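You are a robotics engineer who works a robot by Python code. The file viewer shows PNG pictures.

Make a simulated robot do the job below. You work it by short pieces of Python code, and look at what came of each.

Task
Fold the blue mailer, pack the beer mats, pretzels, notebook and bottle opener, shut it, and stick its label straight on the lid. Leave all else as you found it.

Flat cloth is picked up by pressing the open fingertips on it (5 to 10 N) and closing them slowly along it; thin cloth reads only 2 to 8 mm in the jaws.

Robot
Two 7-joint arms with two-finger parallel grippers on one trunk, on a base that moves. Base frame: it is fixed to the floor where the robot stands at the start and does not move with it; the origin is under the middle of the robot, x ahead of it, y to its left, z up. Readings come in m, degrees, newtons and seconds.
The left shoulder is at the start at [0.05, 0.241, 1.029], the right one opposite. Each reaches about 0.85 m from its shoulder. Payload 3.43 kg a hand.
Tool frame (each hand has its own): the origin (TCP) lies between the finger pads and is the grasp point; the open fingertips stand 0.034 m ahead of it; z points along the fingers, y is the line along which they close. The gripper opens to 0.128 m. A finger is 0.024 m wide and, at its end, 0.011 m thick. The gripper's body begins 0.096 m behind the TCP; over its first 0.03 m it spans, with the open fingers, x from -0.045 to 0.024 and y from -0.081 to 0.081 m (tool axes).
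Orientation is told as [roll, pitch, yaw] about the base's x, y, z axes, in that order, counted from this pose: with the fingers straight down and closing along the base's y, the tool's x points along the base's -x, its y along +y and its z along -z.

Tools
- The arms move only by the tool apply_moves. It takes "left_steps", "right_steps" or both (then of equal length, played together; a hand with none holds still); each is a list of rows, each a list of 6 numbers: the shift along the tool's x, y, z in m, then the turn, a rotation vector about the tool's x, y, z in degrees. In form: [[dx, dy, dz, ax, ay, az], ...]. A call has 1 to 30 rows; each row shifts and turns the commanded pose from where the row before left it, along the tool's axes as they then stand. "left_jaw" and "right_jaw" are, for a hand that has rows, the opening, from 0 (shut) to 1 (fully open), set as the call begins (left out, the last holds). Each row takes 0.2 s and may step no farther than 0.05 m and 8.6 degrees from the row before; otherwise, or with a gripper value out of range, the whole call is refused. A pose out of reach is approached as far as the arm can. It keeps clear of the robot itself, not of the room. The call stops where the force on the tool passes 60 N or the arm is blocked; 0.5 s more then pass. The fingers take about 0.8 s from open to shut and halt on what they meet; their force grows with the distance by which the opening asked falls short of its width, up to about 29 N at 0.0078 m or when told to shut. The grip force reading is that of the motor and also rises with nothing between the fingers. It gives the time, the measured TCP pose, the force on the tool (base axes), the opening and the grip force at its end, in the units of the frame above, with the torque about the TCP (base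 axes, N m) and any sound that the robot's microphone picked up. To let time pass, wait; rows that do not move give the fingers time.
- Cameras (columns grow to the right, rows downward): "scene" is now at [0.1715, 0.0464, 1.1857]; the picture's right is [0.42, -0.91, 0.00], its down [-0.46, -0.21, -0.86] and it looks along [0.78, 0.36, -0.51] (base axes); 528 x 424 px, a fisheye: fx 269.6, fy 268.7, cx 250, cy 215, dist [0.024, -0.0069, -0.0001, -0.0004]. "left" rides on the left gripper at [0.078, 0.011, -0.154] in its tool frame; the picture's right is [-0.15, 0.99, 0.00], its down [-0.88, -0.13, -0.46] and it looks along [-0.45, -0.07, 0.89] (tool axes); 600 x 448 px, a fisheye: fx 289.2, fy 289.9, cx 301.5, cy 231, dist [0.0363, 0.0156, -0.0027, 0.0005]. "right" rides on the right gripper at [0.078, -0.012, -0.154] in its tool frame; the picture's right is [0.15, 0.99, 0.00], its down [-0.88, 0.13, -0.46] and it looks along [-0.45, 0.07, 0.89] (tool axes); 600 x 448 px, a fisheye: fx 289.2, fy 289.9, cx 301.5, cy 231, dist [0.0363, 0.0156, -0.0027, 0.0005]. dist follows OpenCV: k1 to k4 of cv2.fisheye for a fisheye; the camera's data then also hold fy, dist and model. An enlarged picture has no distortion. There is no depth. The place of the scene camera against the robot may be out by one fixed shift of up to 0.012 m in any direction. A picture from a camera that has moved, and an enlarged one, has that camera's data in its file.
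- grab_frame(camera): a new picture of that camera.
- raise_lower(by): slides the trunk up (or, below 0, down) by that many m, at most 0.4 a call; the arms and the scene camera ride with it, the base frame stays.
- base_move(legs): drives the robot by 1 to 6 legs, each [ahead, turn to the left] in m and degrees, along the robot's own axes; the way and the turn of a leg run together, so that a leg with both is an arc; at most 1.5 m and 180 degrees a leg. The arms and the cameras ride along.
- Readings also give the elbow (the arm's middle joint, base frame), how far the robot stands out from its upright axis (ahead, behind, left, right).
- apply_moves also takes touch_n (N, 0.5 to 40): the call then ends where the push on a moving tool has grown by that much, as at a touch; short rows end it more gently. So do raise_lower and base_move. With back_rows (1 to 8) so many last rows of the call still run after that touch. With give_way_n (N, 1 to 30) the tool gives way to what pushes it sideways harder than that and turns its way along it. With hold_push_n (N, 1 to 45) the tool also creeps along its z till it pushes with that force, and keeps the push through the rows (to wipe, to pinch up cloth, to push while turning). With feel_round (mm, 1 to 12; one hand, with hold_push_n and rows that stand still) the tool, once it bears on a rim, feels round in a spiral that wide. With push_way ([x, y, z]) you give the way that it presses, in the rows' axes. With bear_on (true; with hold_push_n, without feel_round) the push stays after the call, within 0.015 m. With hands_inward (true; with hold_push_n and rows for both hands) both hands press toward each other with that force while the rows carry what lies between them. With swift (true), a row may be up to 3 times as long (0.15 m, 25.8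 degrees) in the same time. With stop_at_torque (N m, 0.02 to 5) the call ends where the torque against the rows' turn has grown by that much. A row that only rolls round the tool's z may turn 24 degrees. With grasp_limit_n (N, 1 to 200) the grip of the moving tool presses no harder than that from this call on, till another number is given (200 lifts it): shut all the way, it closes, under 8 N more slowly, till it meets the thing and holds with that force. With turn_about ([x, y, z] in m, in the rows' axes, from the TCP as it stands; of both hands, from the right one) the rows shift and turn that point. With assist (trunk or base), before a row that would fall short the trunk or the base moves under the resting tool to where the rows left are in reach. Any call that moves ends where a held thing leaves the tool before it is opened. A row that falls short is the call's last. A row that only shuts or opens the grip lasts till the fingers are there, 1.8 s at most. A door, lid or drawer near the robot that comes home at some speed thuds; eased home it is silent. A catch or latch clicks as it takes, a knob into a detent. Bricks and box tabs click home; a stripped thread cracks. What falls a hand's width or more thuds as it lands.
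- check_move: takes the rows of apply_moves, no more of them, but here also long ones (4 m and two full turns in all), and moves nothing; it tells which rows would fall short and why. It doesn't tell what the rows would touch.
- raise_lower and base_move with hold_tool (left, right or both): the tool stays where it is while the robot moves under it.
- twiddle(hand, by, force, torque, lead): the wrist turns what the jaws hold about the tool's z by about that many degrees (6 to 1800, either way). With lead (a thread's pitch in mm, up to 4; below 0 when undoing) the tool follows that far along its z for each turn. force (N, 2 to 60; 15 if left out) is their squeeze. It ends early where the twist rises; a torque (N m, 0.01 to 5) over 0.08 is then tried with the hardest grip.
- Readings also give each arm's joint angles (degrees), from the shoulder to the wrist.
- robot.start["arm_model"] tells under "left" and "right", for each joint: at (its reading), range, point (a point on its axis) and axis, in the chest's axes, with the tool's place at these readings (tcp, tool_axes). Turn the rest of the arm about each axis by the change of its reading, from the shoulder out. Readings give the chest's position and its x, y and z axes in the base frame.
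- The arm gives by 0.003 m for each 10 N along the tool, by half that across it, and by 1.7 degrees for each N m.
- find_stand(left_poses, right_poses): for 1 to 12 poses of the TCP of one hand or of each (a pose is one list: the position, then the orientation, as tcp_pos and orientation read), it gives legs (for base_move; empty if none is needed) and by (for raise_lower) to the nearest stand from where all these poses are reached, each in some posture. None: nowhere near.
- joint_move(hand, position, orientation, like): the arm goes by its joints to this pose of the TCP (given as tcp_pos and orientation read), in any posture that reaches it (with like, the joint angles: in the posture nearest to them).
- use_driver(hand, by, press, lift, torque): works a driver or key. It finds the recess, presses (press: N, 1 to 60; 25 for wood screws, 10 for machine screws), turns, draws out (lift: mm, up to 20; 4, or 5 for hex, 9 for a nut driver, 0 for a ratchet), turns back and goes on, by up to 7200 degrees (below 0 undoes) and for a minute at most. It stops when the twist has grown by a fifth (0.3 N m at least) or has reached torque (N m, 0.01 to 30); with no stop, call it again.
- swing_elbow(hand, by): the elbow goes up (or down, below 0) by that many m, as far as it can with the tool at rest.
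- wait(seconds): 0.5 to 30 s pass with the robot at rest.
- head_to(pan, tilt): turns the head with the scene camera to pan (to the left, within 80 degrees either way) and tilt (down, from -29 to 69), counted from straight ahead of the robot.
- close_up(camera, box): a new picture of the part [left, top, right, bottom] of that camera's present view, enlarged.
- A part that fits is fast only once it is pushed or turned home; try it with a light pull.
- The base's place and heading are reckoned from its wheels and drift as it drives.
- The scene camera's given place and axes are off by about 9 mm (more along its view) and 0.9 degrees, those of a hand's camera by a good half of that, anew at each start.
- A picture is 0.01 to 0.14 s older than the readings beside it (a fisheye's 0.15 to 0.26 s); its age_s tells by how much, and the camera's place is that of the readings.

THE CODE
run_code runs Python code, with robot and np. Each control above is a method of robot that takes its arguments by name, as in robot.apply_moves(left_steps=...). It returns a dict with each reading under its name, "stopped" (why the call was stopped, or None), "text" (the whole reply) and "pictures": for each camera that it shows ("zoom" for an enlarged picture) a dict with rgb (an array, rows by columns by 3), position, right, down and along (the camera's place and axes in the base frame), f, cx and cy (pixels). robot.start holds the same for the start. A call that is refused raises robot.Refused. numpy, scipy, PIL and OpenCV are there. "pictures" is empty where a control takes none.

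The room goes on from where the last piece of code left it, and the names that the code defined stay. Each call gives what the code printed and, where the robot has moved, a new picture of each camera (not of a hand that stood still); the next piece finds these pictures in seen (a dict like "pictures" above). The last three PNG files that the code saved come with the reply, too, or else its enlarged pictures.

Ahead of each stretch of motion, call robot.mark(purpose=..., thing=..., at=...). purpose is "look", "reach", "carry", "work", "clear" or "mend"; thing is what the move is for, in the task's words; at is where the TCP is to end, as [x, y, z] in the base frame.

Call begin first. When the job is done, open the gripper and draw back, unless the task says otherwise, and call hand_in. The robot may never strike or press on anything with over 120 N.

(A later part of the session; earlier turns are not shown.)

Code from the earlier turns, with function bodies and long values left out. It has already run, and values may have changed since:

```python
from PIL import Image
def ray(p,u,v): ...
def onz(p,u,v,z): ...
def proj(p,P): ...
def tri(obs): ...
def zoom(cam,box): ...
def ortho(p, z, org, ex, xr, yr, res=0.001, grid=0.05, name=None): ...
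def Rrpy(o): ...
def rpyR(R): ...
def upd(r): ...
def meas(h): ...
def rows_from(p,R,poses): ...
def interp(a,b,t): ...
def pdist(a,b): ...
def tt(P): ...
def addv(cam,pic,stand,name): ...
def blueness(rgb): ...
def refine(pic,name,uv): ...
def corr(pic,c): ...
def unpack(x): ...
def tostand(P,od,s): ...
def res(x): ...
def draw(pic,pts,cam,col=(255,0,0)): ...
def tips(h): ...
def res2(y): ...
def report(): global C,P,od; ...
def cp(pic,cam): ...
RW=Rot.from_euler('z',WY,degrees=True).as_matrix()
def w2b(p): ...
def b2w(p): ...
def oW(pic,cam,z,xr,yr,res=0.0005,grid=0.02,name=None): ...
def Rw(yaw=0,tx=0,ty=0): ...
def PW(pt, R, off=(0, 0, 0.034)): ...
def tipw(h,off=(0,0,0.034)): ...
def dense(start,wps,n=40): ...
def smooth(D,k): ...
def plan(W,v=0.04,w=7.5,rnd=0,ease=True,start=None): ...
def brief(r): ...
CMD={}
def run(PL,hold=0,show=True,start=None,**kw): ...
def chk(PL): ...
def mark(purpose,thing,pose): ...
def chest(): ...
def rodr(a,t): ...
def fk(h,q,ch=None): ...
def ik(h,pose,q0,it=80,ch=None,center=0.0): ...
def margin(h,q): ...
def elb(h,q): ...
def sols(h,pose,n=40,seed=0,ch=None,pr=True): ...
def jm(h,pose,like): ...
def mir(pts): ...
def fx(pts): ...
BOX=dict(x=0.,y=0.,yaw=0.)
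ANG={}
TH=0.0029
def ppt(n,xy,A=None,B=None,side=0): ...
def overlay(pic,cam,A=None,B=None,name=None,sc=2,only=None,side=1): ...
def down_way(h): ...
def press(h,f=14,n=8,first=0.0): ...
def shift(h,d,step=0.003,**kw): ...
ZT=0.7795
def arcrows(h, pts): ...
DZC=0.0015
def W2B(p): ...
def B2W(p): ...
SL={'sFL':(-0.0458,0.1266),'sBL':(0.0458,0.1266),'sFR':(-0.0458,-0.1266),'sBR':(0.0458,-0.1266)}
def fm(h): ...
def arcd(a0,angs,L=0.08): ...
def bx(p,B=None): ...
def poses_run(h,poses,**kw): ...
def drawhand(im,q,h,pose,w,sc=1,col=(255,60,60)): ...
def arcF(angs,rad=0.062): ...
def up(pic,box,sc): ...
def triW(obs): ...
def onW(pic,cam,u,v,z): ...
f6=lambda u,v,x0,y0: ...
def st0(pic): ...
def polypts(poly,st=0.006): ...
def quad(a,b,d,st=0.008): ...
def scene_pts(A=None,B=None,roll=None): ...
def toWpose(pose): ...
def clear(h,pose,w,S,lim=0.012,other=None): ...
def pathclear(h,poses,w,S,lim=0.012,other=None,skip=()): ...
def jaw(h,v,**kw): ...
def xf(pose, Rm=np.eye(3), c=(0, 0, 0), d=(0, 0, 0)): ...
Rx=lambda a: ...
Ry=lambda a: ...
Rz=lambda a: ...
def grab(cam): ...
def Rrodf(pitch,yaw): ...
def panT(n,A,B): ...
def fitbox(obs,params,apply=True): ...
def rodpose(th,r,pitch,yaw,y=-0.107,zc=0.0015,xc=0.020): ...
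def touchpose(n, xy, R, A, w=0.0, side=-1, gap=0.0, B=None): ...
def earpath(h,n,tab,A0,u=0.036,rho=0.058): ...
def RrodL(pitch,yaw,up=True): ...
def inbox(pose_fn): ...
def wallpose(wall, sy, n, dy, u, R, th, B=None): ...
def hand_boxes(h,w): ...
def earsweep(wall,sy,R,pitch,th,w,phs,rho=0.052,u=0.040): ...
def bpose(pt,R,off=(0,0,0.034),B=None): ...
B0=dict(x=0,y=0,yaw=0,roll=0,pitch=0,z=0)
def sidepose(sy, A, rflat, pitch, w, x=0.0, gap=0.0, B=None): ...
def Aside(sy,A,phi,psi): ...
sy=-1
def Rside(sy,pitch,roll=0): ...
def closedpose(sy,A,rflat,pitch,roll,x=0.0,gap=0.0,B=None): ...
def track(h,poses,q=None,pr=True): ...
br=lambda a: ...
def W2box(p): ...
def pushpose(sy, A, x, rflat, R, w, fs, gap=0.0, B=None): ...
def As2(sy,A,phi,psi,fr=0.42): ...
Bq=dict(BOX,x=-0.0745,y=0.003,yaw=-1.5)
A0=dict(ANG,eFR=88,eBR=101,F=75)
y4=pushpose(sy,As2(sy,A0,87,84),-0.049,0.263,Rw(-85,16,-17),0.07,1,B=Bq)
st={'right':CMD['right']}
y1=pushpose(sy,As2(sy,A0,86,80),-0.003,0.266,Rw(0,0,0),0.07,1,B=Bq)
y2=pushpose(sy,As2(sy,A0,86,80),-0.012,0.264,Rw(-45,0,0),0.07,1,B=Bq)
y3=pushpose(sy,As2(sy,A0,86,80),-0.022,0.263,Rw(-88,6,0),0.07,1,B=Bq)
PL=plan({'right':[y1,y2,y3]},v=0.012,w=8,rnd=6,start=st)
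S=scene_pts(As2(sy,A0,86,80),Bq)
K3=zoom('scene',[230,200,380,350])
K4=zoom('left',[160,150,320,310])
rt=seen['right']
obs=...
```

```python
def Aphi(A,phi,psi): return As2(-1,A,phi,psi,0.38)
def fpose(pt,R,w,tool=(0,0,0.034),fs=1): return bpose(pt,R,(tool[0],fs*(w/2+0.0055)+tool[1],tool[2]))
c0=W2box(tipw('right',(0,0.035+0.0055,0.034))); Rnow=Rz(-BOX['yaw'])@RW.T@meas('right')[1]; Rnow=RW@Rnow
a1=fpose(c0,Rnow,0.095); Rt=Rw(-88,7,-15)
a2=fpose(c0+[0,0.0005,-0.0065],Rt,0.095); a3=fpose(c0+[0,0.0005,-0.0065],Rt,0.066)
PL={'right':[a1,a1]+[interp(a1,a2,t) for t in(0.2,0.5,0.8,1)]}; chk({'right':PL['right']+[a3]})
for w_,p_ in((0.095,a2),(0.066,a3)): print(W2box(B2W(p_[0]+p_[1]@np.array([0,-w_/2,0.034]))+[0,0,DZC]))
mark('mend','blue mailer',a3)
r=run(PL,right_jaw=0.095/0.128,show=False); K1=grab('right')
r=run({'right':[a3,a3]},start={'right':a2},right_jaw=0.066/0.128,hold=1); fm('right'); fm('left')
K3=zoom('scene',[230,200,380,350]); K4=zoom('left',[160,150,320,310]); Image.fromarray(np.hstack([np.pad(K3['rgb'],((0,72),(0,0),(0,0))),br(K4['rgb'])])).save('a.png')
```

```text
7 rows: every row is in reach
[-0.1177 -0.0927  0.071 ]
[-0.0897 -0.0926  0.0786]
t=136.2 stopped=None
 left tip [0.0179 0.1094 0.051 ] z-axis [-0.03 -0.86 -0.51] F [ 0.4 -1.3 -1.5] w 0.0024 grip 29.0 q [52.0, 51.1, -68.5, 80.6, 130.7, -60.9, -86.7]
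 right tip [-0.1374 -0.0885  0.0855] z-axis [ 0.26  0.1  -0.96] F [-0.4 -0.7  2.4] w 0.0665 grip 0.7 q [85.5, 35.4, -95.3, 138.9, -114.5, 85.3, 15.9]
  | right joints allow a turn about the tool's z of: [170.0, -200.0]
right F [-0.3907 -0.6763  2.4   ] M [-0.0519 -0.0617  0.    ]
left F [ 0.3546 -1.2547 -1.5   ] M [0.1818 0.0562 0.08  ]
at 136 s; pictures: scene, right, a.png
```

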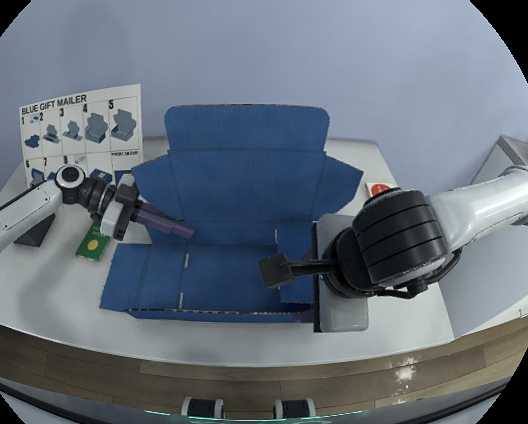

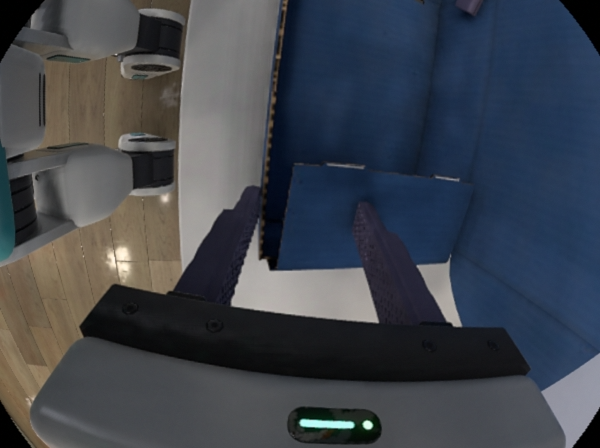

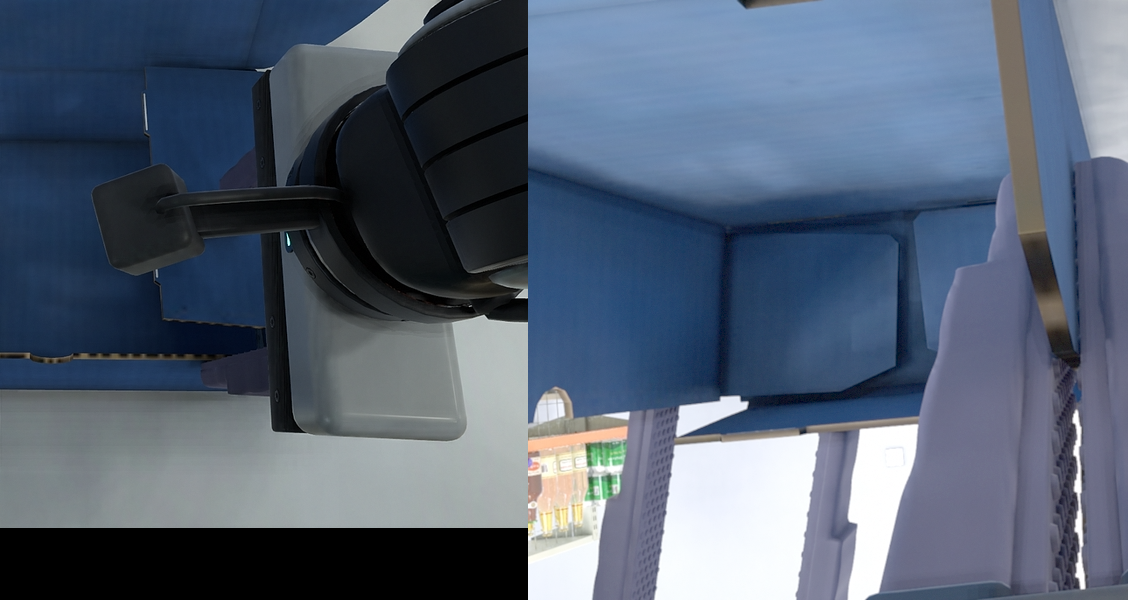

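```python
ANG.update(F=85,iR=55); rt=seen['right']
obs=[(K3,'scene','iR',(-0.0803,-0.2993),(161,318),0),(K3,'scene','iR',(0.0803,-0.2993),(145,68),0),(rt,'right','iR',(-0.0803,-0.2993),(293,164),0),(rt,'right','iR',(0.0803,-0.2993),(474,183),0),(rt,'right','oR',(-0.0875,-0.213),(270,268),0),(rt,'right','F',(-0.1662,-0.1305),(261,258),0),
(K4,'left','eFR',(-0.0935,-0.212),(898-528,243),0),(K4,'left','eFR',(-0.1487,-0.212),(897-528,366),0),(K4,'left','eFR',(-0.1605,-0.187),(843-528,391),0),(K4,'left','eBR',(0.0935,-0.212),(915-528,220),0),(K4,'left','iR',(-0.0803,-0.2993),(675-528,441),0),(K4,'left','F',(-0.1662,-0.1305),(720-528,397),0),(seen['scene'],'scene','iL',(-0.0803,0.2993),(99,307))]
fitbox(obs,['x','y','yaw','oR','tR','iR','F','B','eFR','eBR'])
for n,xy in(('eFR',(-0.1605,-0.187)),('eBR',(0.1605,-0.187)),('oR',(0,-0.213)),('iR',(0,-0.2195)),('iR',(0,-0.2993)),('F',(-0.1662,-0.1))): print(n,W2box(ppt(n,xy,side=0)))
c0=W2box(tipw('right',(0,0.033+0.0055,0.034))); print('pusher',c0,'near pad',W2box(tipw('right',(0,-0.033,0.034))),'outer edge',W2box(tipw('right',(-0.012,0.033,0.034))))
```

```text
{'x': -0.0716, 'y': -0.001, 'yaw': -0.5716, 'oR': 86.0305, 'tR': 41.7719, 'iR': 45.1833, 'F': 82.4123, 'B': 87.0312, 'eFR': 89.4347, 'eBR': 100.9295} res [ 1.8  0.3 -1.1  0.4  0.1 -3.6  0.  -1.2 -2.2 -0.2 -5.4  0.3  3.1 -1.4 -1.  -3.3 -2.2 -4.2  1.6 -0.4  4.3  0.3 -1.8 -2.5  0.8  2. ]
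eFR [-0.0393 -0.1301  0.0824]
eBR [ 0.034  -0.1186  0.0783]
oR [-0.     -0.1381  0.0818]
iR [ 0.     -0.1341  0.0869]
iR [ 0.     -0.0549  0.0966]
F [-0.097  -0.1     0.0805]
pusher [-0.0277 -0.0896  0.0954] near pad [-0.0968 -0.0871  0.0771] outer edge [-0.0331 -0.1013  0.0927]
at 136 s; pictures: none, as the robot has not moved
```

```python
def edgepose(sy,A,x,rflat,R,tool):
    S='L' if sy>0 else 'R'; Rp_,t=panT('i'+S,A,B0); c=Rp_@np.array([x,sy*rflat,-TH/2])+t
    return bpose(c,R,tool)
w=0.058; tl=(-0.012,w/2+0.002,0.034)
tab=[(86,94,-15),(86.5,102,-15),(87,112,-12),(87.5,122,-9),(88,131,-7)]
pp=[edgepose(-1,As2(-1,ANG,ph,ps,0.48),-0.0308,0.2528,Rw(-89,6,ty),tl) for ph,ps,ty in tab]
for p_ in pp: print(W2box(B2W(p_[0]+p_[1]@np.array([0,-w/2,0.034]))+[0,0,DZC]),W2box(B2W(p_[0]+p_[1]@np.array(tl))+[0,0,DZC]))
st={'right':a3}
PL=plan({'right':pp},v=0.006,w=3,start=st); chk(PL)
mark('work','blue mailer',pp[-1])
r=run(PL,start=st,right_jaw=w/0.128,hold=1,touch_n=14); fm('right'); fm('left')
K3=zoom('scene',[230,200,380,350]); K4=zoom('left',[160,150,320,310]); Image.fromarray(np.hstack([np.pad(K3['rgb'],((0,72),(0,0),(0,0))),br(K4['rgb'])])).save('a.png')
```

```text
[-0.0889 -0.088   0.0737] [-0.0308 -0.1005  0.0881]
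[-0.0889 -0.0871  0.0685] [-0.0308 -0.0996  0.0829]
[-0.0897 -0.0875  0.0652] [-0.0308 -0.0997  0.0765]
[-0.0903 -0.089   0.0621] [-0.0308 -0.1009  0.0704]
[-0.0906 -0.0912  0.0591] [-0.0308 -0.1028  0.0652]
6 rows: every row is in reach
t=138.0 stopped=None
 left tip [0.0184 0.1097 0.0513] z-axis [-0.02 -0.86 -0.5 ] F [ 0.  -0.3 -1.5] w 0.0024 grip 29.1 q [51.9, 51.2, -68.5, 80.7, 130.7, -60.7, -86.7]
 right tip [-0.1349 -0.0899  0.0625] z-axis [ 0.13  0.1  -0.99] F [0.  1.1 3.7] w 0.0585 grip 0.4 q [83.3, 36.6, -95.6, 131.8, -108.3, 81.3, 5.6]
  | right joints allow a turn about the tool's z of: [180.0, -180.0]
right F [0.0305 1.0766 3.7   ] M [-0.004  -0.0761  0.04  ]
left F [ 0.0096 -0.3161 -1.5   ] M [0.403  0.0629 0.05  ]
at 138 s; pictures: scene, right, a.png
```

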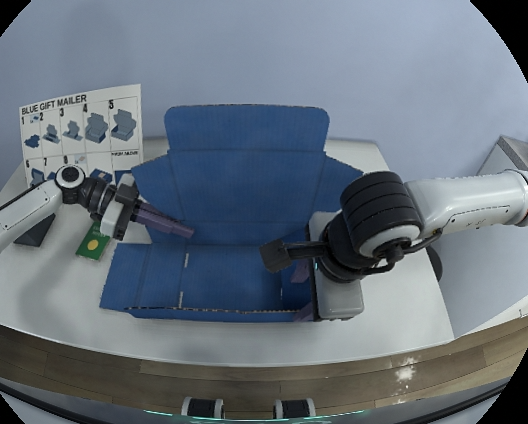

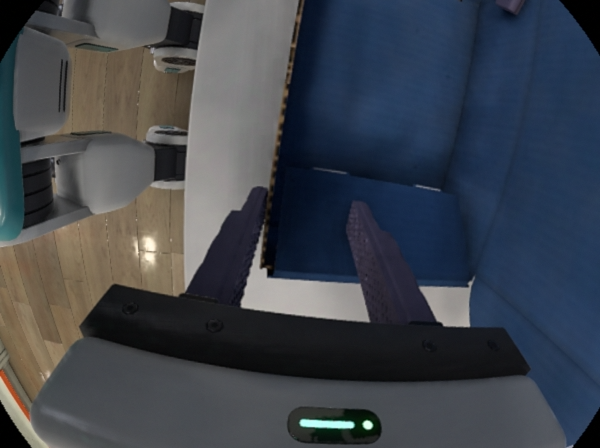

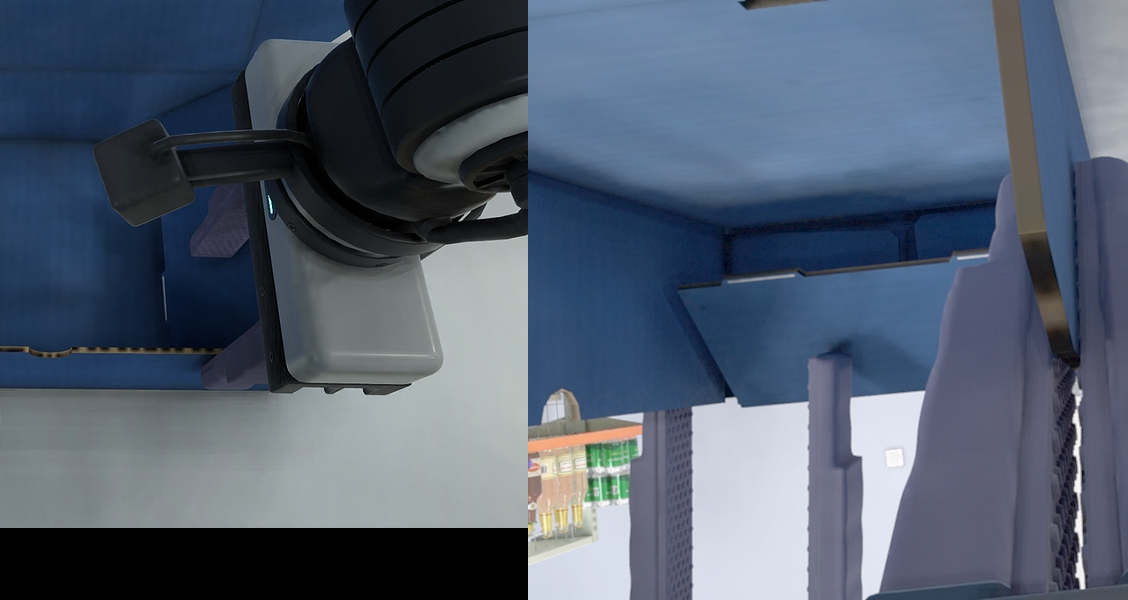

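```python
ANG.update(As2(-1,ANG,88,131,0.48)); rt=seen['right']
obs=[(rt,'right','iR',(-0.0803,-0.2993),(286,166),-1),(rt,'right','iR',(0.0803,-0.2993),(457,193),-1),(rt,'right','oR',(-0.0875,-0.213),(268,275),0),(rt,'right','F',(-0.1662,-0.1305),(263,266),0),(rt,'right','oR',(0.0875,-0.213),(470,285),0),
(K4,'left','iR',(-0.0803,-0.2993),(679-528,288),0),(K4,'left','F',(-0.1662,-0.1305),(724-528,400),0),(seen['scene'],'scene','iL',(-0.0803,0.2993),(99.5,308))]
fitbox(obs,['x','y','yaw','oR','iR','F'])
c0=W2box(tipw('right',(0,0.029+0.0055,0.034))); ce=W2box(tipw('right',(-0.012,0.029+0.0055,0.034))); print(c0,ce)
def pushc(sy,A,x,rcontact,R,w,fs,B=None):
    # lowest corner/edge of the fingertip on the panel at flat radius rcontact
    S='L' if sy>0 else 'R'; Rl=RW.T@R; Rp_,t=panT('i'+S,A,B0); c=Rp_@np.array([x,sy*rcontact,-TH/2])+t; nn=-Rp_[:,2]
    k=-0.012*np.sign(Rl[:,0]@nn)*Rl[:,0]-0.0055*np.sign(Rl[:,1]@nn)*Rl[:,1]; k[0]=0
    return bpose(c-k,R,(0,fs*(w/2+0.0055),0.034),B)
w=0.078; Ac=dict(ANG,eFR=90,eBR=90)
tab=[(131,-89,6,-7,c0[0]),(133,-68,6,-4,c0[0]),(135,-45,5,-1,c0[0]+0.002),(137,-22,2,0,c0[0]+0.008),(139,0,0,0,c0[0]+0.016)]
pp=[pushc(-1,As2(-1,Ac,88,ps,0.48),x_,0.254,Rw(yw,tx,ty),w,1) for ps,yw,tx,ty,x_ in tab]
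st={'right':CMD['right']}
PL=plan({'right':pp[1:]},v=0.012,w=8,start={'right':pp[0]}); PL['right']=[pp[0],pp[0]]+PL['right']; chk(PL); S=scene_pts(As2(-1,Ac,88,135,0.48))
for p_ in PL['right']: print(np.round(W2box(B2W(p_[0]+p_[1]@np.array([0,w/2+0.0055,0.034]))),4),clear('right',p_,w,S,0.008))
```

```text
{'x': -0.0707, 'y': 0.0026, 'yaw': -0.4212, 'oR': 87.1188, 'iR': 69.9596, 'F': 85.9533} res [ 0.1 -0.5  0.8  1.3 -0.3 -0.4 -1.2 -0.2 -0.9 -1.   0.4 -0.   0.9  2.  -1.   0.8]
[-0.0293 -0.0928  0.0668] [-0.0291 -0.1047  0.0656]
15 rows: every row is in reach
[-0.0293 -0.0899  0.0649] {'iR': (0.0032, 'tip+')}
[-0.0293 -0.0899  0.0649] {'iR': (0.0032, 'tip+')}
[-0.0289 -0.0898  0.0647] {'iR': (0.0033, 'tip+')}
[-0.0286 -0.0895  0.0641] {'iR': (0.003, 'tip+')}
[-0.029  -0.0894  0.0636] {'iR': (0.0024, 'tip+')}
[-0.0284 -0.0894  0.0631] {'F': (0.0078, 'tip-'), 'iR': (0.0026, 'tip+')}
[-0.0275 -0.0897  0.0626] {'F': (0.0068, 'tip-'), 'eFR': (0.0074, 'tip-'), 'oR': (0.007, 'tip-'), 'iR': (0.0026, 'tip+')}
[-0.0273 -0.0905  0.0621] {'F': (0.008, 'tip-'), 'oR': (0.0076, 'tip-'), 'iR': (0.0017, 'tip+')}
[-0.026  -0.0911  0.0616] {'iR': (0.002, 'tip+')}
[-0.0239 -0.0919  0.0611] {'iR': (0.0015, 'tip+')}
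[-0.0222 -0.0934  0.0606] {'iR': (0.0012, 'tip+')}
[-0.02   -0.0948  0.0601] {'iR': (0.0008, 'tip+')}
[-0.0173 -0.0961  0.0596] {'iR': (0.0005, 'tip+')}
[-0.0146 -0.0981  0.0592] {'iR': (0.0001, 'tip+')}
[-0.0133 -0.0993  0.0589] {'iR': (-0.0001, 'tip+')}
at 138 s; pictures: scene
```

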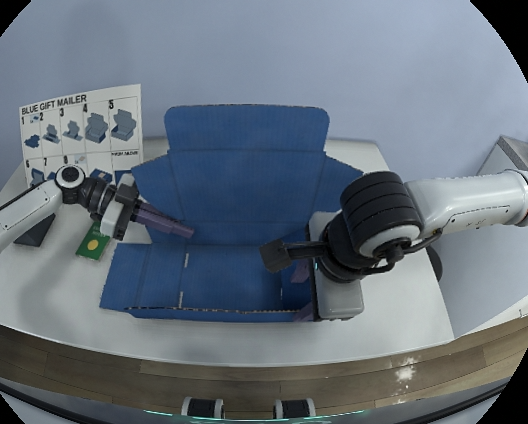

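```python
tab=[(132,-89,6,-7,c0[0]),(133,-68,6,-4,c0[0]),(135,-45,5,-1,c0[0]),(137,-22,2,0,c0[0]+0.002),(139,0,0,0,c0[0]+0.005)]
pp=[pushc(-1,As2(-1,Ac,87.5,ps,0.48),x_,0.2525,Rw(yw,tx,ty),w,1) for ps,yw,tx,ty,x_ in tab]
PL=plan({'right':pp[1:]},v=0.012,w=8,start={'right':pp[0]}); PL['right']=[pp[0],pp[0]]+PL['right']
mark('work','blue mailer',pp[-1])
r=run(PL,start=st,right_jaw=w/0.128,hold=1); fm('right'); fm('left')
K3=zoom('scene',[230,200,380,350]); K4=zoom('left',[160,150,320,310]); Image.fromarray(np.hstack([np.pad(K3['rgb'],((0,72),(0,0),(0,0))),br(K4['rgb'])])).save('a.png')
```

```text
t=141.3 stopped=None
 left tip [0.02   0.1095 0.0516] z-axis [-0.01 -0.86 -0.5 ] F [ 1.7 -1.5 -1.5] w 0.0027 grip 28.5 q [51.9, 51.8, -68.4, 81.9, 130.6, -59.8, -85.8]
 right tip [-0.0974 -0.1408  0.0591] z-axis [-0.01  0.   -1.  ] F [-2.1  2.1  2.8] w 0.0779 grip 0.7 q [90.6, 39.0, -100.3, 119.1, -94.0, 81.0, -100.4]
  | right joints allow a turn about the tool's z of: [270.0, -70.0]
right F [-2.0578  2.1203  2.8   ] M [0.1511 0.0236 0.07  ]
left F [ 1.7224 -1.4978 -1.5   ] M [ 0.2563 -0.0017  0.47  ]
at 141 s; pictures: scene, right, a.png
```

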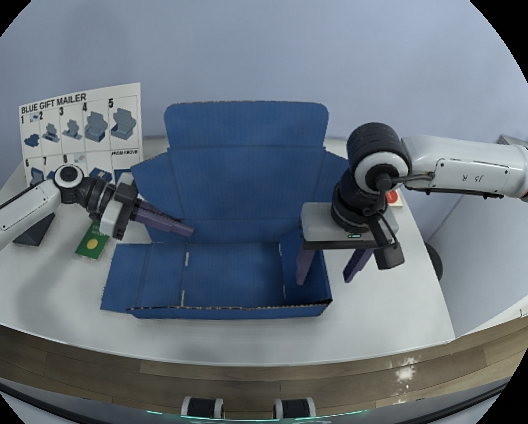

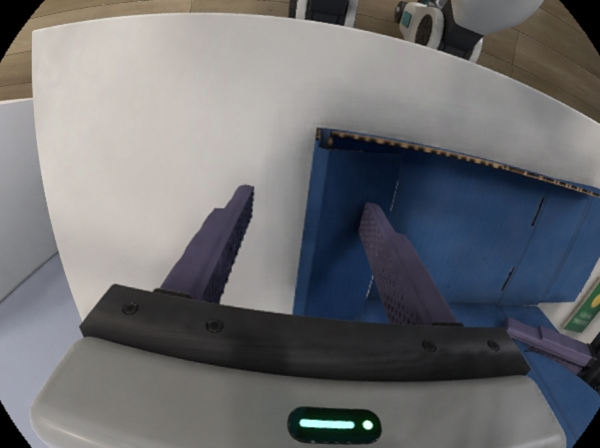

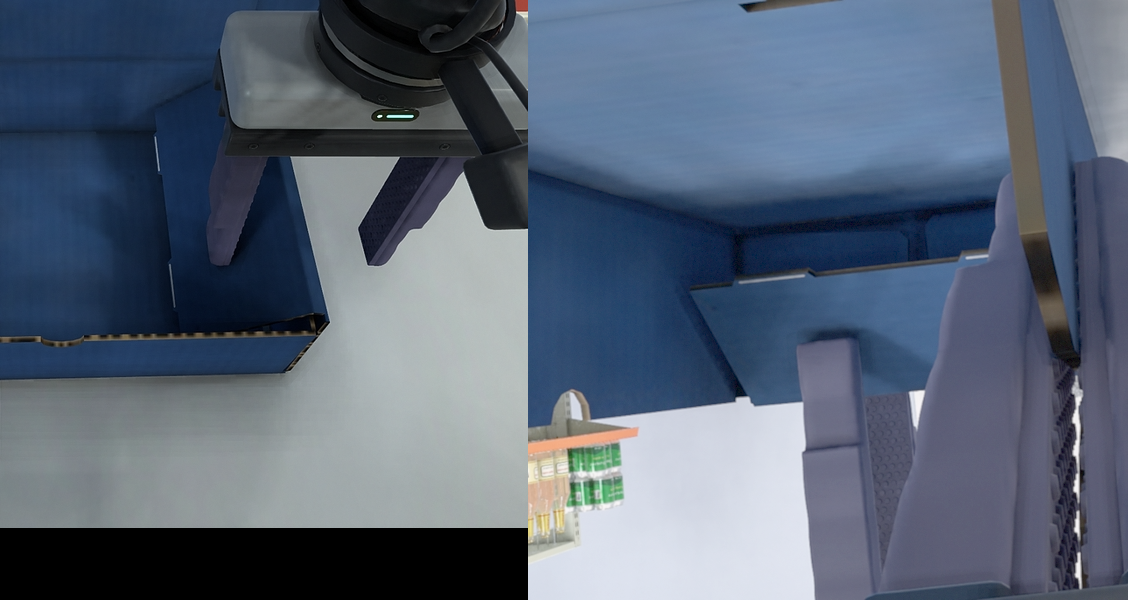

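```python
rt=seen['right']
obs=[(rt,'right','iR',(-0.0803,-0.2993),(401,153),-1),(rt,'right','oR',(-0.0875,-0.213),(318,129),0),(rt,'right','F',(-0.1662,-0.1305),(330,131),0),(K3,'scene','oR',(-0.0875,-0.213),(327,322),0),(K3,'scene','oR',(-0.0875,-0.1325),(286,372),0),(K3,'scene','iR',(0.0803,-0.2993),(155,110),-1),
(K4,'left','iR',(-0.0803,-0.2993),(692-528,288),0),(K4,'left','F',(-0.1662,-0.1305),(736-528,398),0),(seen['scene'],'scene','iL',(-0.0803,0.2993),(100.5,309.5)),(rt,'right','base',SL['sFL'],(538,211)),(rt,'right','base',SL['sBL'],(508,280))]
fitbox(obs,['x','y','yaw','oR','iR','F'])
print('pad',W2box(tipw('right',(0,0.039,0.034))),'outer pad',W2box(tipw('right',(0,-0.039,0.034))))
for n,xy in(('oR',(0,-0.213)),('iR',(0,-0.2195)),('iR',(0,-0.2993))): print(n,W2box(ppt(n,xy,side=0)))
```

```text
{'x': -0.0668, 'y': -0.0033, 'yaw': 1.3279, 'oR': 86.5136, 'iR': 69.2057, 'F': 85.7588} res [ 2.2 -0.1  0.5  8.6  1.5 -0.2  3.2  1.7  0.4  3.6  0.6  1.6 -0.8 -0.7  0.3 -1.8  0.   1.4 -0.8  1.3 -1.6 -0.7]
pad [-0.0328 -0.0978  0.0592] outer pad [-0.0348 -0.1758  0.059 ]
oR [-0.     -0.1374  0.0818]
iR [ 0.     -0.1318  0.0851]
iR [ 0.     -0.0694  0.0353]
at 141 s; pictures: none, as the robot has not moved
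```

```python
Rv=Rw(0,0,0); qa=bpose([-0.032,-0.1215,0.043],Rv); qb=bpose([-0.032,-0.127,0.024],Rv); qc=bpose([-0.032,-0.1292,0.023],Rv)
mark('work','blue mailer',qc)
st={'right':CMD['right']}
r=run({'right':[interp(CMD['right'],qa,0.55),qa]},start=st,right_jaw=0.036/0.128,hold=1); fm('right')
r=run({'right':[interp(qa,qb,0.4),interp(qa,qb,0.8),qb]},start={'right':qa},right_jaw=0.019/0.128,hold=1); fm('right')
K4=zoom('left',[160,150,320,310]); Image.fromarray(br(K4['rgb'])).save('a.png')
```

```text
t=142.1 stopped=None
 left tip [0.0187 0.1092 0.0512] z-axis [-0.02 -0.86 -0.5 ] F [-0.3 -2.1 -1.2] w 0.0027 grip 28.6 q [52.1, 51.6, -68.4, 81.6, 130.7, -60.3, -85.8]
 right tip [-0.0973 -0.1243  0.0414] z-axis [-0.01 -0.   -1.  ] F [-0.6  1.5  2.8] w 0.0367 grip 0.4 q [88.4, 35.3, -101.4, 117.1, -96.4, 79.9, -100.0]
  | right joints allow a turn about the tool's z of: [270.0, -70.0]
right F [-0.6458  1.4673  2.8   ] M [ 0.0726  0.0054 -0.03  ]
t=143.0 stopped=None
 left tip [0.018  0.1108 0.0507] z-axis [-0.02 -0.86 -0.51] F [-0.2 -1.6 -3.2] w 0.0023 grip 29.2 q [52.1, 51.6, -68.5, 81.5, 130.6, -60.2, -85.9]
 right tip [-0.0959 -0.1262  0.0285] z-axis [ 0.    0.02 -1.  ] F [ 0.7  3.3 13.7] w 0.0214 grip 7.5 q [86.7, 36.5, -102.3, 117.1, -98.8, 77.7, -100.3]
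  | right joints allow a turn about the tool's z of: [280.0, -70.0]
right F [ 0.6891  3.3429 13.7   ] M [ 0.4682  0.0016 -0.08  ]
at 143 s; pictures: scene, right, a.png
```

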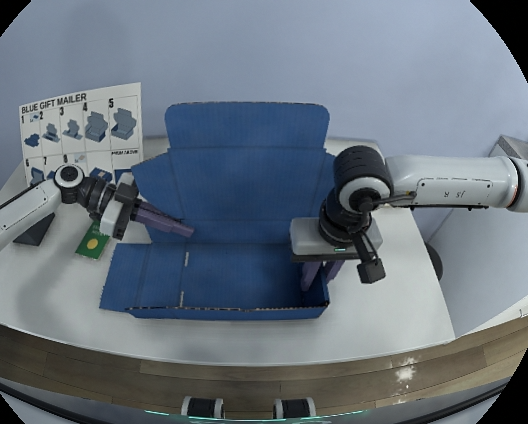

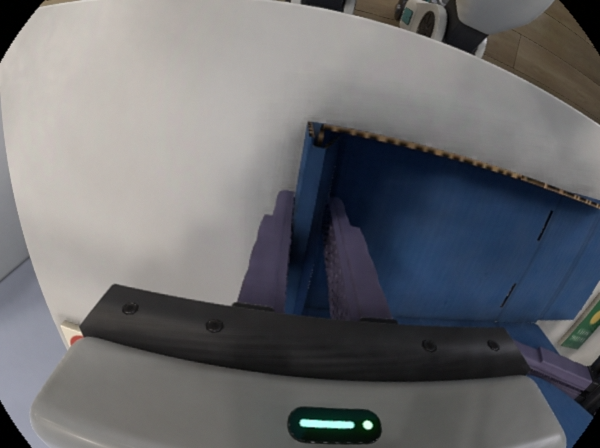

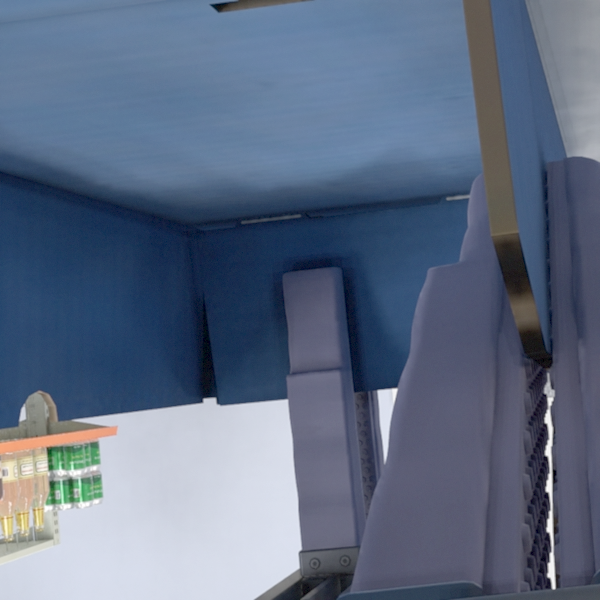

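```python
qc=bpose([-0.032,-0.1285,0.0295],Rv)
r=run({'right':[qc]},start={'right':qb},right_jaw=0.0,hold=5); fm('right'); fm('left')
K4=zoom('left',[160,150,320,310]); K3=zoom('scene',[250,220,360,330]); Image.fromarray(br(np.hstack([np.pad(K3['rgb'],((0,72),(0,0),(0,0))),K4['rgb']]))).save('a.png')
```

```text
t=144.3 stopped=None
 left tip [0.018  0.1105 0.0513] z-axis [-0.02 -0.86 -0.5 ] F [-0.1 -0.8 -1.7] w 0.0023 grip 29.0 q [52.0, 51.6, -68.4, 81.4, 130.8, -60.4, -86.2]
 right tip [-0.0958 -0.1312  0.0293] z-axis [-0.01 -0.   -1.  ] F [1.5 0.1 5.6] w 0.0087 grip 29.3 q [87.0, 36.6, -102.4, 117.1, -98.5, 78.7, -100.1]
  | right joints allow a turn about the tool's z of: [280.0, -70.0]
right F [1.5459 0.142  5.6   ] M [ 0.0672  0.078  -0.26  ]
left F [-0.134 -0.795 -1.7  ] M [0.1596 0.0586 0.24  ]
at 144 s; pictures: scene, right, a.png
```

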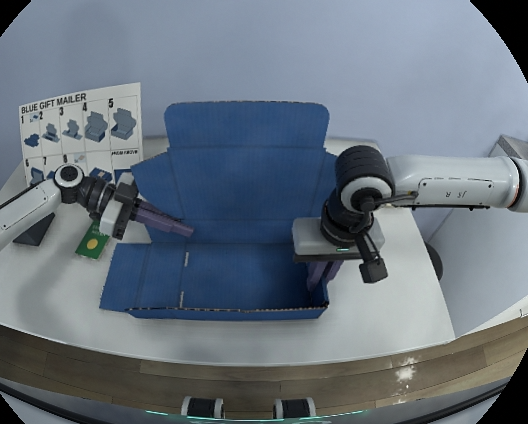

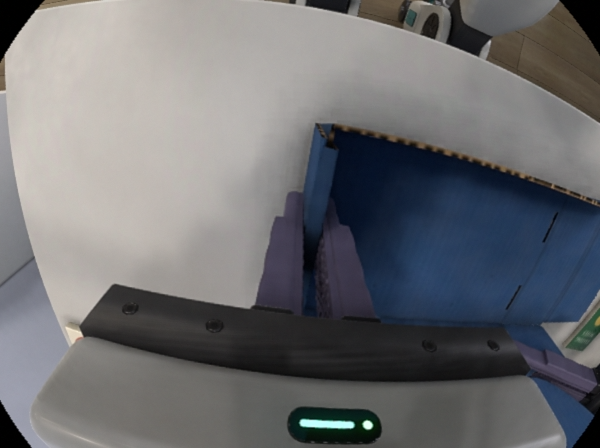

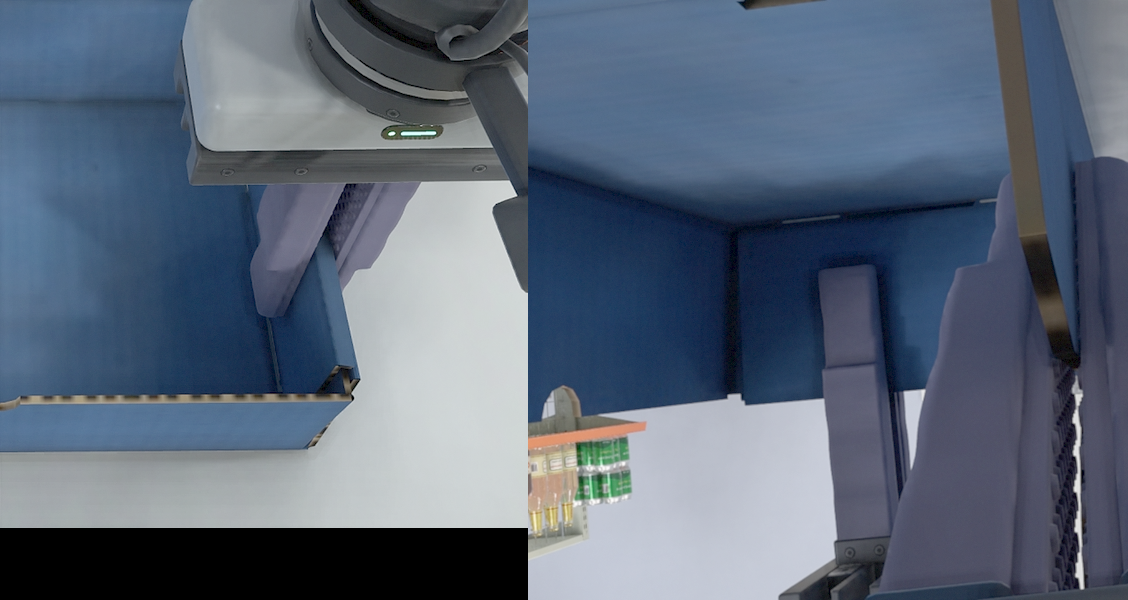

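```python
print([k for k in r.keys()])
mark('work','blue mailer',xf(meas('right'),d=(0,0,-0.005)))
r=upd(robot.apply_moves(right_steps=[[0.]*6]*8,right_jaw=0.0,grasp_limit_n=18,hold_push_n=38)); brief(r); print(r['text'][-300:])
K4=zoom('left',[200,170,300,270]); Image.fromarray(br(K4['rgb'])).save('a.png')
```

```text
['stopped', 'text', 'time_s', 'left_tcp_pos', 'left_orientation', 'left_wrist_force', 'left_mean force', 'left_moment', 'left_gripper_width', 'left_finger_force', 'left_joint angles', 'left_elbow', 'right_tcp_pos', 'right_orientation', 'right_wrist_force', 'right_mean force', 'right_moment', 'right_gripper_width', 'right_finger_force', 'right_joint angles', 'right_elbow', "right joints allow a turn about the tool's z of", 'trunk travel left (down, up)', 'robot x, y, heading', 'stands out', 'chest position', 'chest axes', 'head pan, tilt', 'pictures']
t=146.2 stopped=None
 left tip [0.0165 0.1089 0.0514] z-axis [-0.02 -0.86 -0.51] F [-0.6 -0.2 -2.1] w 0.0023 grip 28.9 q [52.1, 51.6, -68.5, 81.6, 130.5, -60.3, -85.8]
 right tip [-0.0959 -0.1323  0.0103] z-axis [ 0.01  0.   -1.  ] F [-0.1 -2.9 22.4] w 0.0097 grip 17.2 q [84.8, 36.1, -103.7, 116.2, -101.8, 76.9, -99.5]
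  | right joints allow a turn about the tool's z of: [280.0, -70.0]
  | heard: click, click
l left (down, up): [-0.333, 0.069]
robot x, y, heading: [0.1194, -0.2691, -20.9]
stands out: [0.549, 0.28, 0.54, 0.472]
chest position: [0.1205, -0.2725, 1.1588]
chest axes: [[0.9339, -0.3577, 0.0013], [0.3577, 0.9339, -0.0002], [-0.0012, 0.0006, 1.0]]
head pan, tilt: [0.0, 50.0]
heard: click, click
at 146 s; pictures: scene, right, a.png
```

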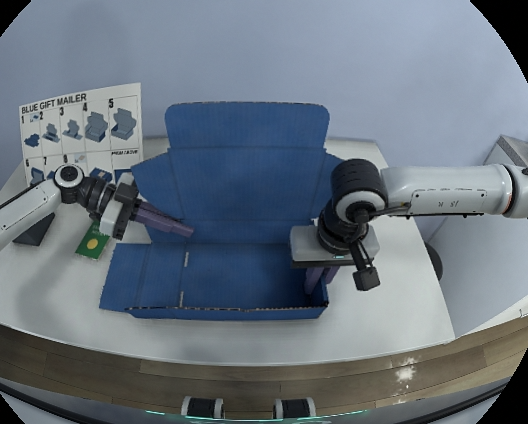

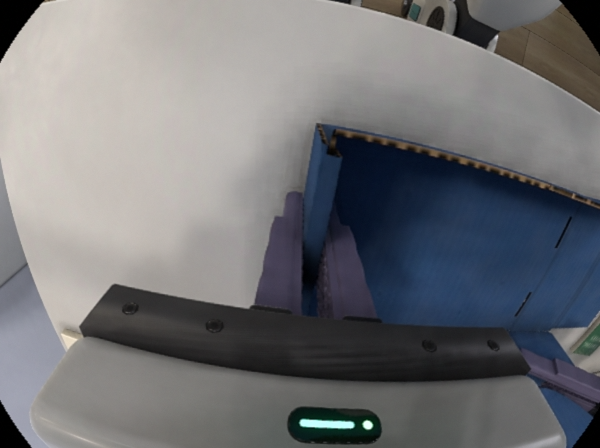

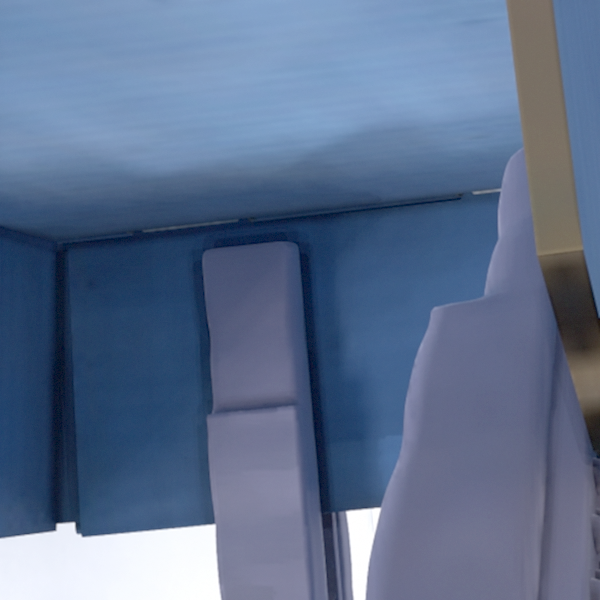

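```python
ANG.update(oR=90,tR=90,iR=90,eFR=90,eBR=90,F=86,B=87,eBL=0,eFL=-5); rt=seen['right']
G1=zoom('scene',[90,220,250,340]); G2=zoom('scene',[245,220,365,340]); lf=grab('left')
Image.fromarray(br(np.hstack([G1['rgb'],G2['rgb']]))).save('a.png')
```

```text
at 146 s; pictures: a.png
```

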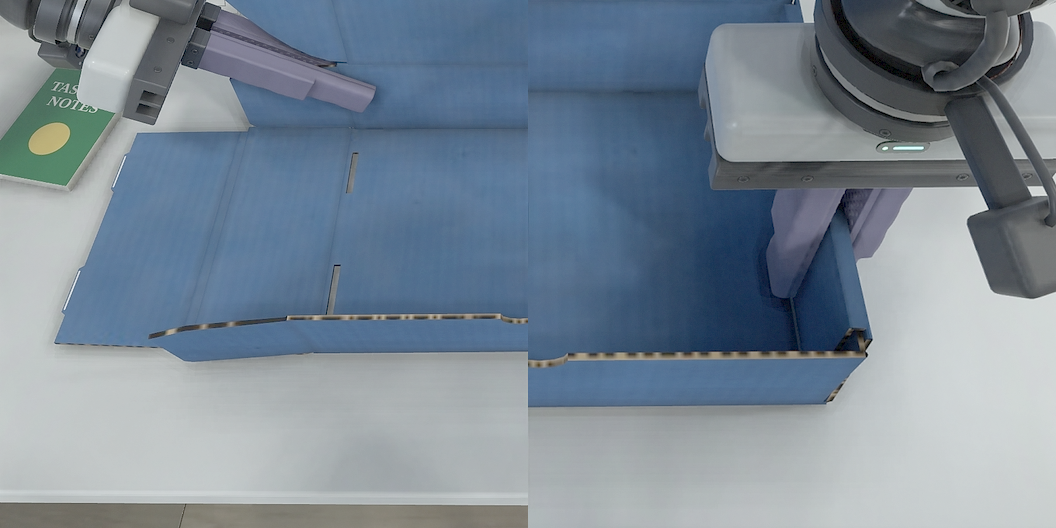

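```python
obs=[(G1,'scene','base',SL['sFL'],refine(G1,'s',(334,290))),(G1,'scene','base',SL['sBL'],refine(G1,'s',(352,172))),(G1,'scene','iL',(-0.0803,0.2993),(55,343)),(G1,'scene','iL',(0.0803,0.2993),(137,133)),(G1,'scene','F',(-0.1662,0.1305),(287,318),0),(G2,'scene','F',(-0.1662,-0.1305),(866-528,354),0),(G2,'scene','oR',(-0.0875,-0.1325),(829-528,401),0),(G1,'scene','eFL',(-0.1487,0.212),(150,336),0)]
fitbox(obs,['x','y','yaw','F','eFL'])
def fingersweep(wall,sy,tab,th,w,side,rho=0.055,u=0.040,up=False):
    # side=-1: the finger nearer the wall pushes; tab rows: ear angle, pitch, yaw, gap
    out=[]; sx=1 if wall=='B' else -1
    for ph,pitch,yaw,gap in tab:
        R=RrodL(pitch,yaw,up) if sy>0 else Rrodf(pitch,yaw); Rl=RW.T@R; t=np.radians(ph)
        toB=lambda v:np.array([-sx*v[0],-sy*v[1],0.])
        d=np.array([np.sin(t),-np.cos(t)]); o=np.array([-np.cos(t),-np.sin(t)]); o3=toB(o)
        hy=0.0055 if w>0 else 0.011
        sup=hy*abs(Rl[:,1]@o3)+0.012*abs(Rl[:,0]@o3); c=rho*d+o*(0.0015+sup+gap)
        if w>0:
            e=Rl[:,1]*np.sign(Rl[:,1]@toB([1,0]))*(w/2+0.0055)*(-side); c=c+np.array([-sx*e[0],-sy*e[1]])
        out.append(wallpose(wall,sy,c[0],c[1],u,R,th))
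    return out
w=0.034
tB=[(0,31,0,0.010),(20,33,0,0),(45,35,2,0),(70,36,5,0),(95,36,9,0),(120,36,13,0),(142,36,15,0),(157,36,15,0),(166,36,15,0)]
sB=fingersweep('B',1,tB,87,w,-1,u=0.044)
for t,p_ in zip(tB,sB): print(t[0],np.round(W2box(toWpose(p_)[0]),3),clear('left',p_,w,scene_pts(dict(ANG,eBL=t[0])),0.008,other=('right',meas('right'),0.01)))
PL=plan({'left':sB},v=0.02,w=6); chk(PL); pathclear('left',PL['left'][:4],w,scene_pts(),0.012)
A1=dict(ANG,eBL=92)
tF=[(-5,42,0,0.02),(10,43,0,0.003),(35,44,0,0),(60,45,0,0),(85,45,0,0),(110,45,0,0),(132,45,-4,0),(152,45,-8,0),(166,45,-8,0)]
sF=fingersweep('F',1,tF,86,0,0)
for t,p_ in zip(tF,sF): print(t[0],np.round(W2box(toWpose(p_)[0]),3),clear('left',p_,0,scene_pts(dict(A1,eFL=t[0])),0.008,other=('right',meas('right'),0.01)))
chk(plan({'left':[sB[-1]]+sF},v=0.04,w=8))
```

```text
{'x': -0.0687, 'y': -0.0012, 'yaw': 0.5556, 'F': 85.663, 'eFL': -2.4423} res [ -0.2 -14.2   0.4   2.5   2.2   4.2   1.5   5.   -0.3   1.3   0.3  -1.1  -3.1   4.    0.5   0.1]
0 [0.084 0.214 0.063] {}
20 [0.057 0.213 0.066] {'eBL': (0.0011, 'tip+')}
45 [0.035 0.203 0.068] {'eBL': (0.0012, 'tip+')}
70 [0.017 0.183 0.069] {'eBL': (0.0023, 'tip+')}
95 [0.008 0.157 0.07 ] {'eBL': (0.0014, 'tip+')}
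120 [0.009 0.132 0.07 ] {'eBL': (0.0019, 'tip+')}
142 [0.019 0.113 0.069] {'eBL': (0.0012, 'tip+')}
157 [0.03  0.104 0.069] {'eBL': (0.0017, 'tip+'), 'dL': (-0.0011, 'body')}
166 [0.038 0.099 0.068] {'eBL': (0.0019, 'tip+'), 'dL': (-0.0048, 'body')}
14 rows: every row is in reach
left clearance: {'B': (0.0116, 'tip+', 1), 'eBL': (0.0103, 'finger+', 3)}
-5 [-0.129  0.207  0.061] {}
10 [-0.098  0.211  0.064] {'eFL': (0.0026, 'finger+')}
35 [-0.072  0.208  0.066] {'eFL': (0.0001, 'tip+')}
60 [-0.051  0.193  0.068] {'eFL': (0.0, 'tip+')}
85 [-0.037  0.169  0.069] {'eFL': (0.0001, 'tip+')}
110 [-0.035  0.147  0.069] {'eFL': (0.0002, 'tip-')}
132 [-0.039  0.128  0.069] {'eFL': (0.0013, 'tip-')}
152 [-0.048  0.112  0.068] {'eFL': (0.0009, 'tip-')}
166 [-0.06   0.104  0.068] {'eFL': (0.0007, 'tip-')}
13 rows: every row is in reach
at 146 s; pictures: scene
```

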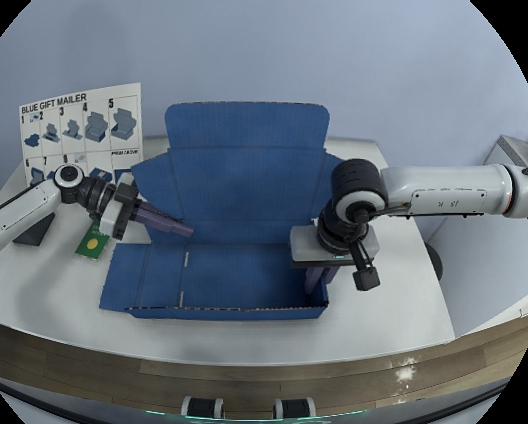

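```python
fitbox(obs[1:],['x','y','yaw','F','eFL'])
tB=[(0,30,0,0.010),(20,31,0,0),(45,32,2,0),(70,32,6,0),(95,31,11,0),(120,30,16,0),(142,29,19,0),(159,28,21,0),(169,28,21,0)]
sB=fingersweep('B',1,tB,87,w,-1,u=0.044)
for t,p_ in zip(tB,sB): print(t[0],clear('left',p_,w,scene_pts(dict(ANG,eBL=t[0])),0.012,other=('right',meas('right'),0.01)))
bk=fingersweep('B',1,[(150,29,19,0),(125,31,15,0),(100,33,10,0),(80,35,6,0.002)],87,w,-1,u=0.044)
PL=plan({'left':sB},v=0.02,w=6); chk(PL)
```

```text
{'x': -0.0669, 'y': -0.0011, 'yaw': 0.4664, 'F': 84.445, 'eFL': -2.9361} res [ 0.7  0.2  3.3  0.6  2.6  2.6 -0.5  0.9 -0.2 -0.7 -4.1  0.5  0.5  0.1]
0 {'eBL': (0.01, 'tip+')}
20 {'eBL': (0.001, 'tip+')}
45 {'eBL': (0.0014, 'tip+')}
70 {'eBL': (0.0022, 'tip+')}
95 {'eBL': (0.0015, 'tip+')}
120 {'eBL': (0.0019, 'tip+')}
142 {'eBL': (0.0015, 'tip+')}
159 {'eBL': (0.0012, 'tip+')}
169 {'B': (0.0109, 'tip+'), 'eBL': (0.0014, 'tip+')}
14 rows: every row is in reach
at 146 s; pictures: scene
```

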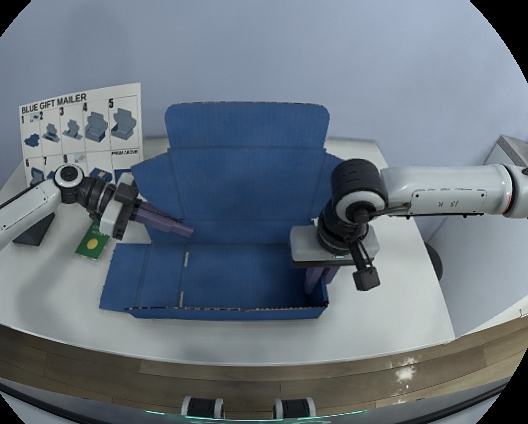

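```python
sB=fingersweep('B',1,tB,85.5,w,-1,u=0.044); bk=fingersweep('B',1,[(150,29,19,0),(125,31,15,0),(100,33,10,0),(78,35,6,0.002)],85.5,w,-1,u=0.044)
mark('work','blue mailer',sB[-1])
r=jaw('left',w/0.128)
PL=plan({'left':sB},v=0.02,w=6,rnd=4); r=run(PL,hold=1); fm('left'); K2=zoom('scene',[130,190,260,320])
st={'left':CMD['left']}; mark('clear','blue mailer',bk[-1]); r=run(plan({'left':bk},v=0.02,w=6,start=st),start=st,hold=1)
K3=zoom('scene',[130,190,260,320]); Image.fromarray(br(np.hstack([K2['rgb'],K3['rgb']]))).save('a.png')
```

```text
t=150.8 stopped=None
 left tip [-0.0176  0.0681  0.051 ] z-axis [ 0.28 -0.82 -0.49] F [-1.6  0.5  0.8] w 0.0343 grip 0.0 q [46.9, 62.0, -76.6, 110.3, 113.9, -23.3, -54.3]
 right tip [-0.0956 -0.1324  0.008 ] z-axis [ 0.01 -0.   -1.  ] F [ 2.1 -0.5 20.1] w 0.0089 grip 16.3 q [84.2, 35.9, -104.0, 115.8, -102.4, 76.5, -99.9]
  | left joints allow a turn about the tool's z of: [120.0, -260.0]
left F [-1.5652  0.4901  0.8   ] M [-0.0144 -0.0479  0.02  ]
t=152.3 stopped=None
 left tip [-0.05    0.1481  0.0517] z-axis [ 0.04 -0.82 -0.58] F [ 1.1 -0.1  0.4] w 0.0344 grip 0.1 q [45.3, 67.8, -67.7, 101.8, 127.3, -50.8, -75.9]
 right tip [-0.0956 -0.1324  0.0079] z-axis [ 0.01 -0.   -1.  ] F [ 1.3 -0.9 19.8] w 0.0089 grip 15.7 q [84.2, 35.9, -104.0, 115.8, -102.4, 76.5, -99.9]
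  | left joints allow a turn about the tool's z of: [100.0, -270.0]
at 152 s; pictures: scene, left, a.png
```

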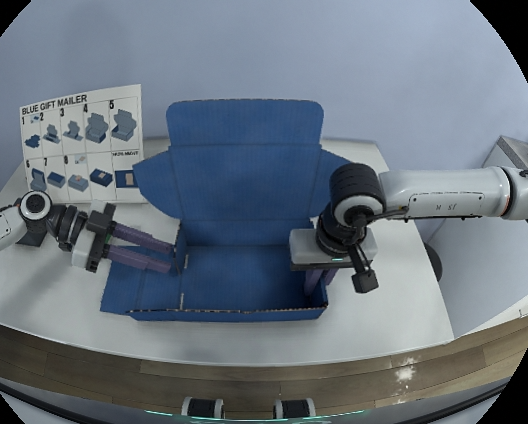

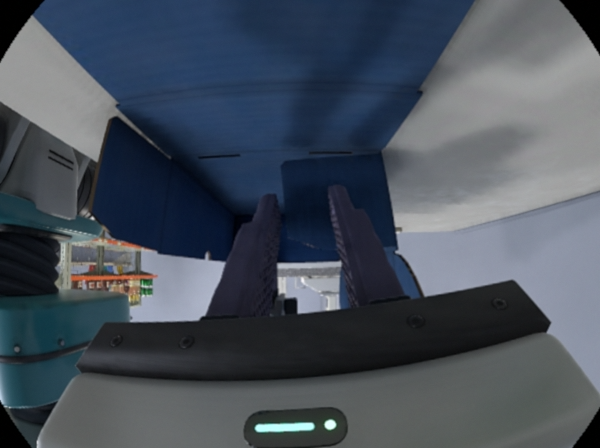

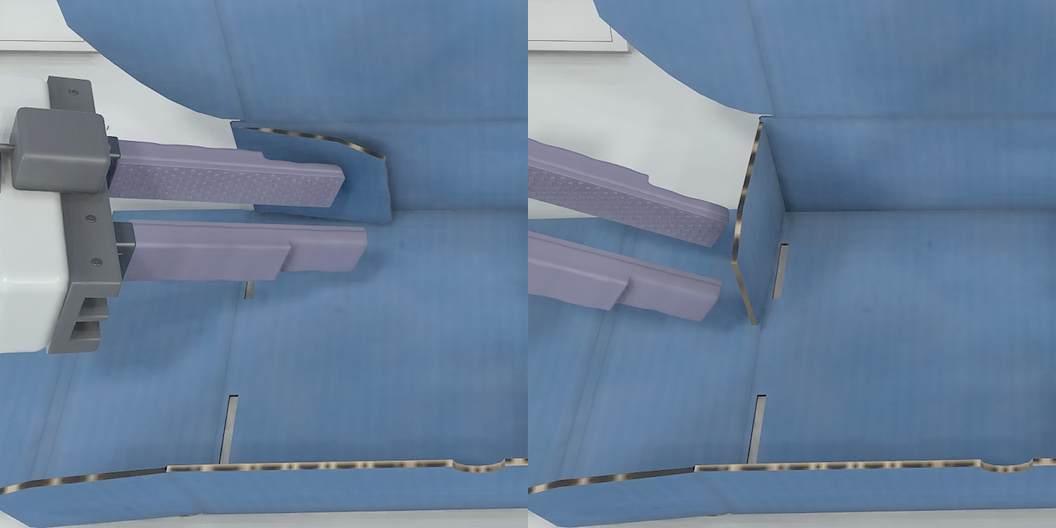

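```python
A_s=dict(ANG); ANG.update(eBL=165)
fitbox([(K2,'scene','eBL',(0.1487,0.212),(384,158),0),(K2,'scene','eBL',(0.0935,0.212),(391,218),0),(K2,'scene','B',(0.167,0.1305),(232,123),0)],['eBL','B'],apply=False)
ANG.update(eBL=88)
fitbox([(K3,'scene','eBL',(0.1487,0.212),(734-528,262),0),(K3,'scene','eBL',(0.0935,0.212),(755-528,322),0),(K3,'scene','B',(0.167,0.1305),(761-528,121),0),(K3,'scene','base',SL['sBL'],(781-528,271)),(K3,'scene','F',(-0.1662,0.1305),(695-528,469),0),(K3,'scene','base',(-0.0285,0.1266),(761-528,396))],['x','y','eBL','B','F'])
print(BOX)
```

```text
{'eBL': 170.9182, 'B': 89.126} res [ 4.3  2.5  3.6 -0.5  1.5 -1.7]
{'x': -0.0705, 'y': -0.0009, 'eBL': 87.5304, 'B': 84.3512, 'F': 85.257} res [ 0.5  0.8 -0.6  2.9  0.9 -3.8  0.7 -0.4 -1.7 -0.3  0.7  0.2]
{'x': -0.07054657702286454, 'y': -0.0009204005051046893, 'yaw': 0.4664231449337253, 'roll': 0.0, 'pitch': 0.0, 'z': 0.0}
at 152 s; pictures: none, as the robot has not moved
```

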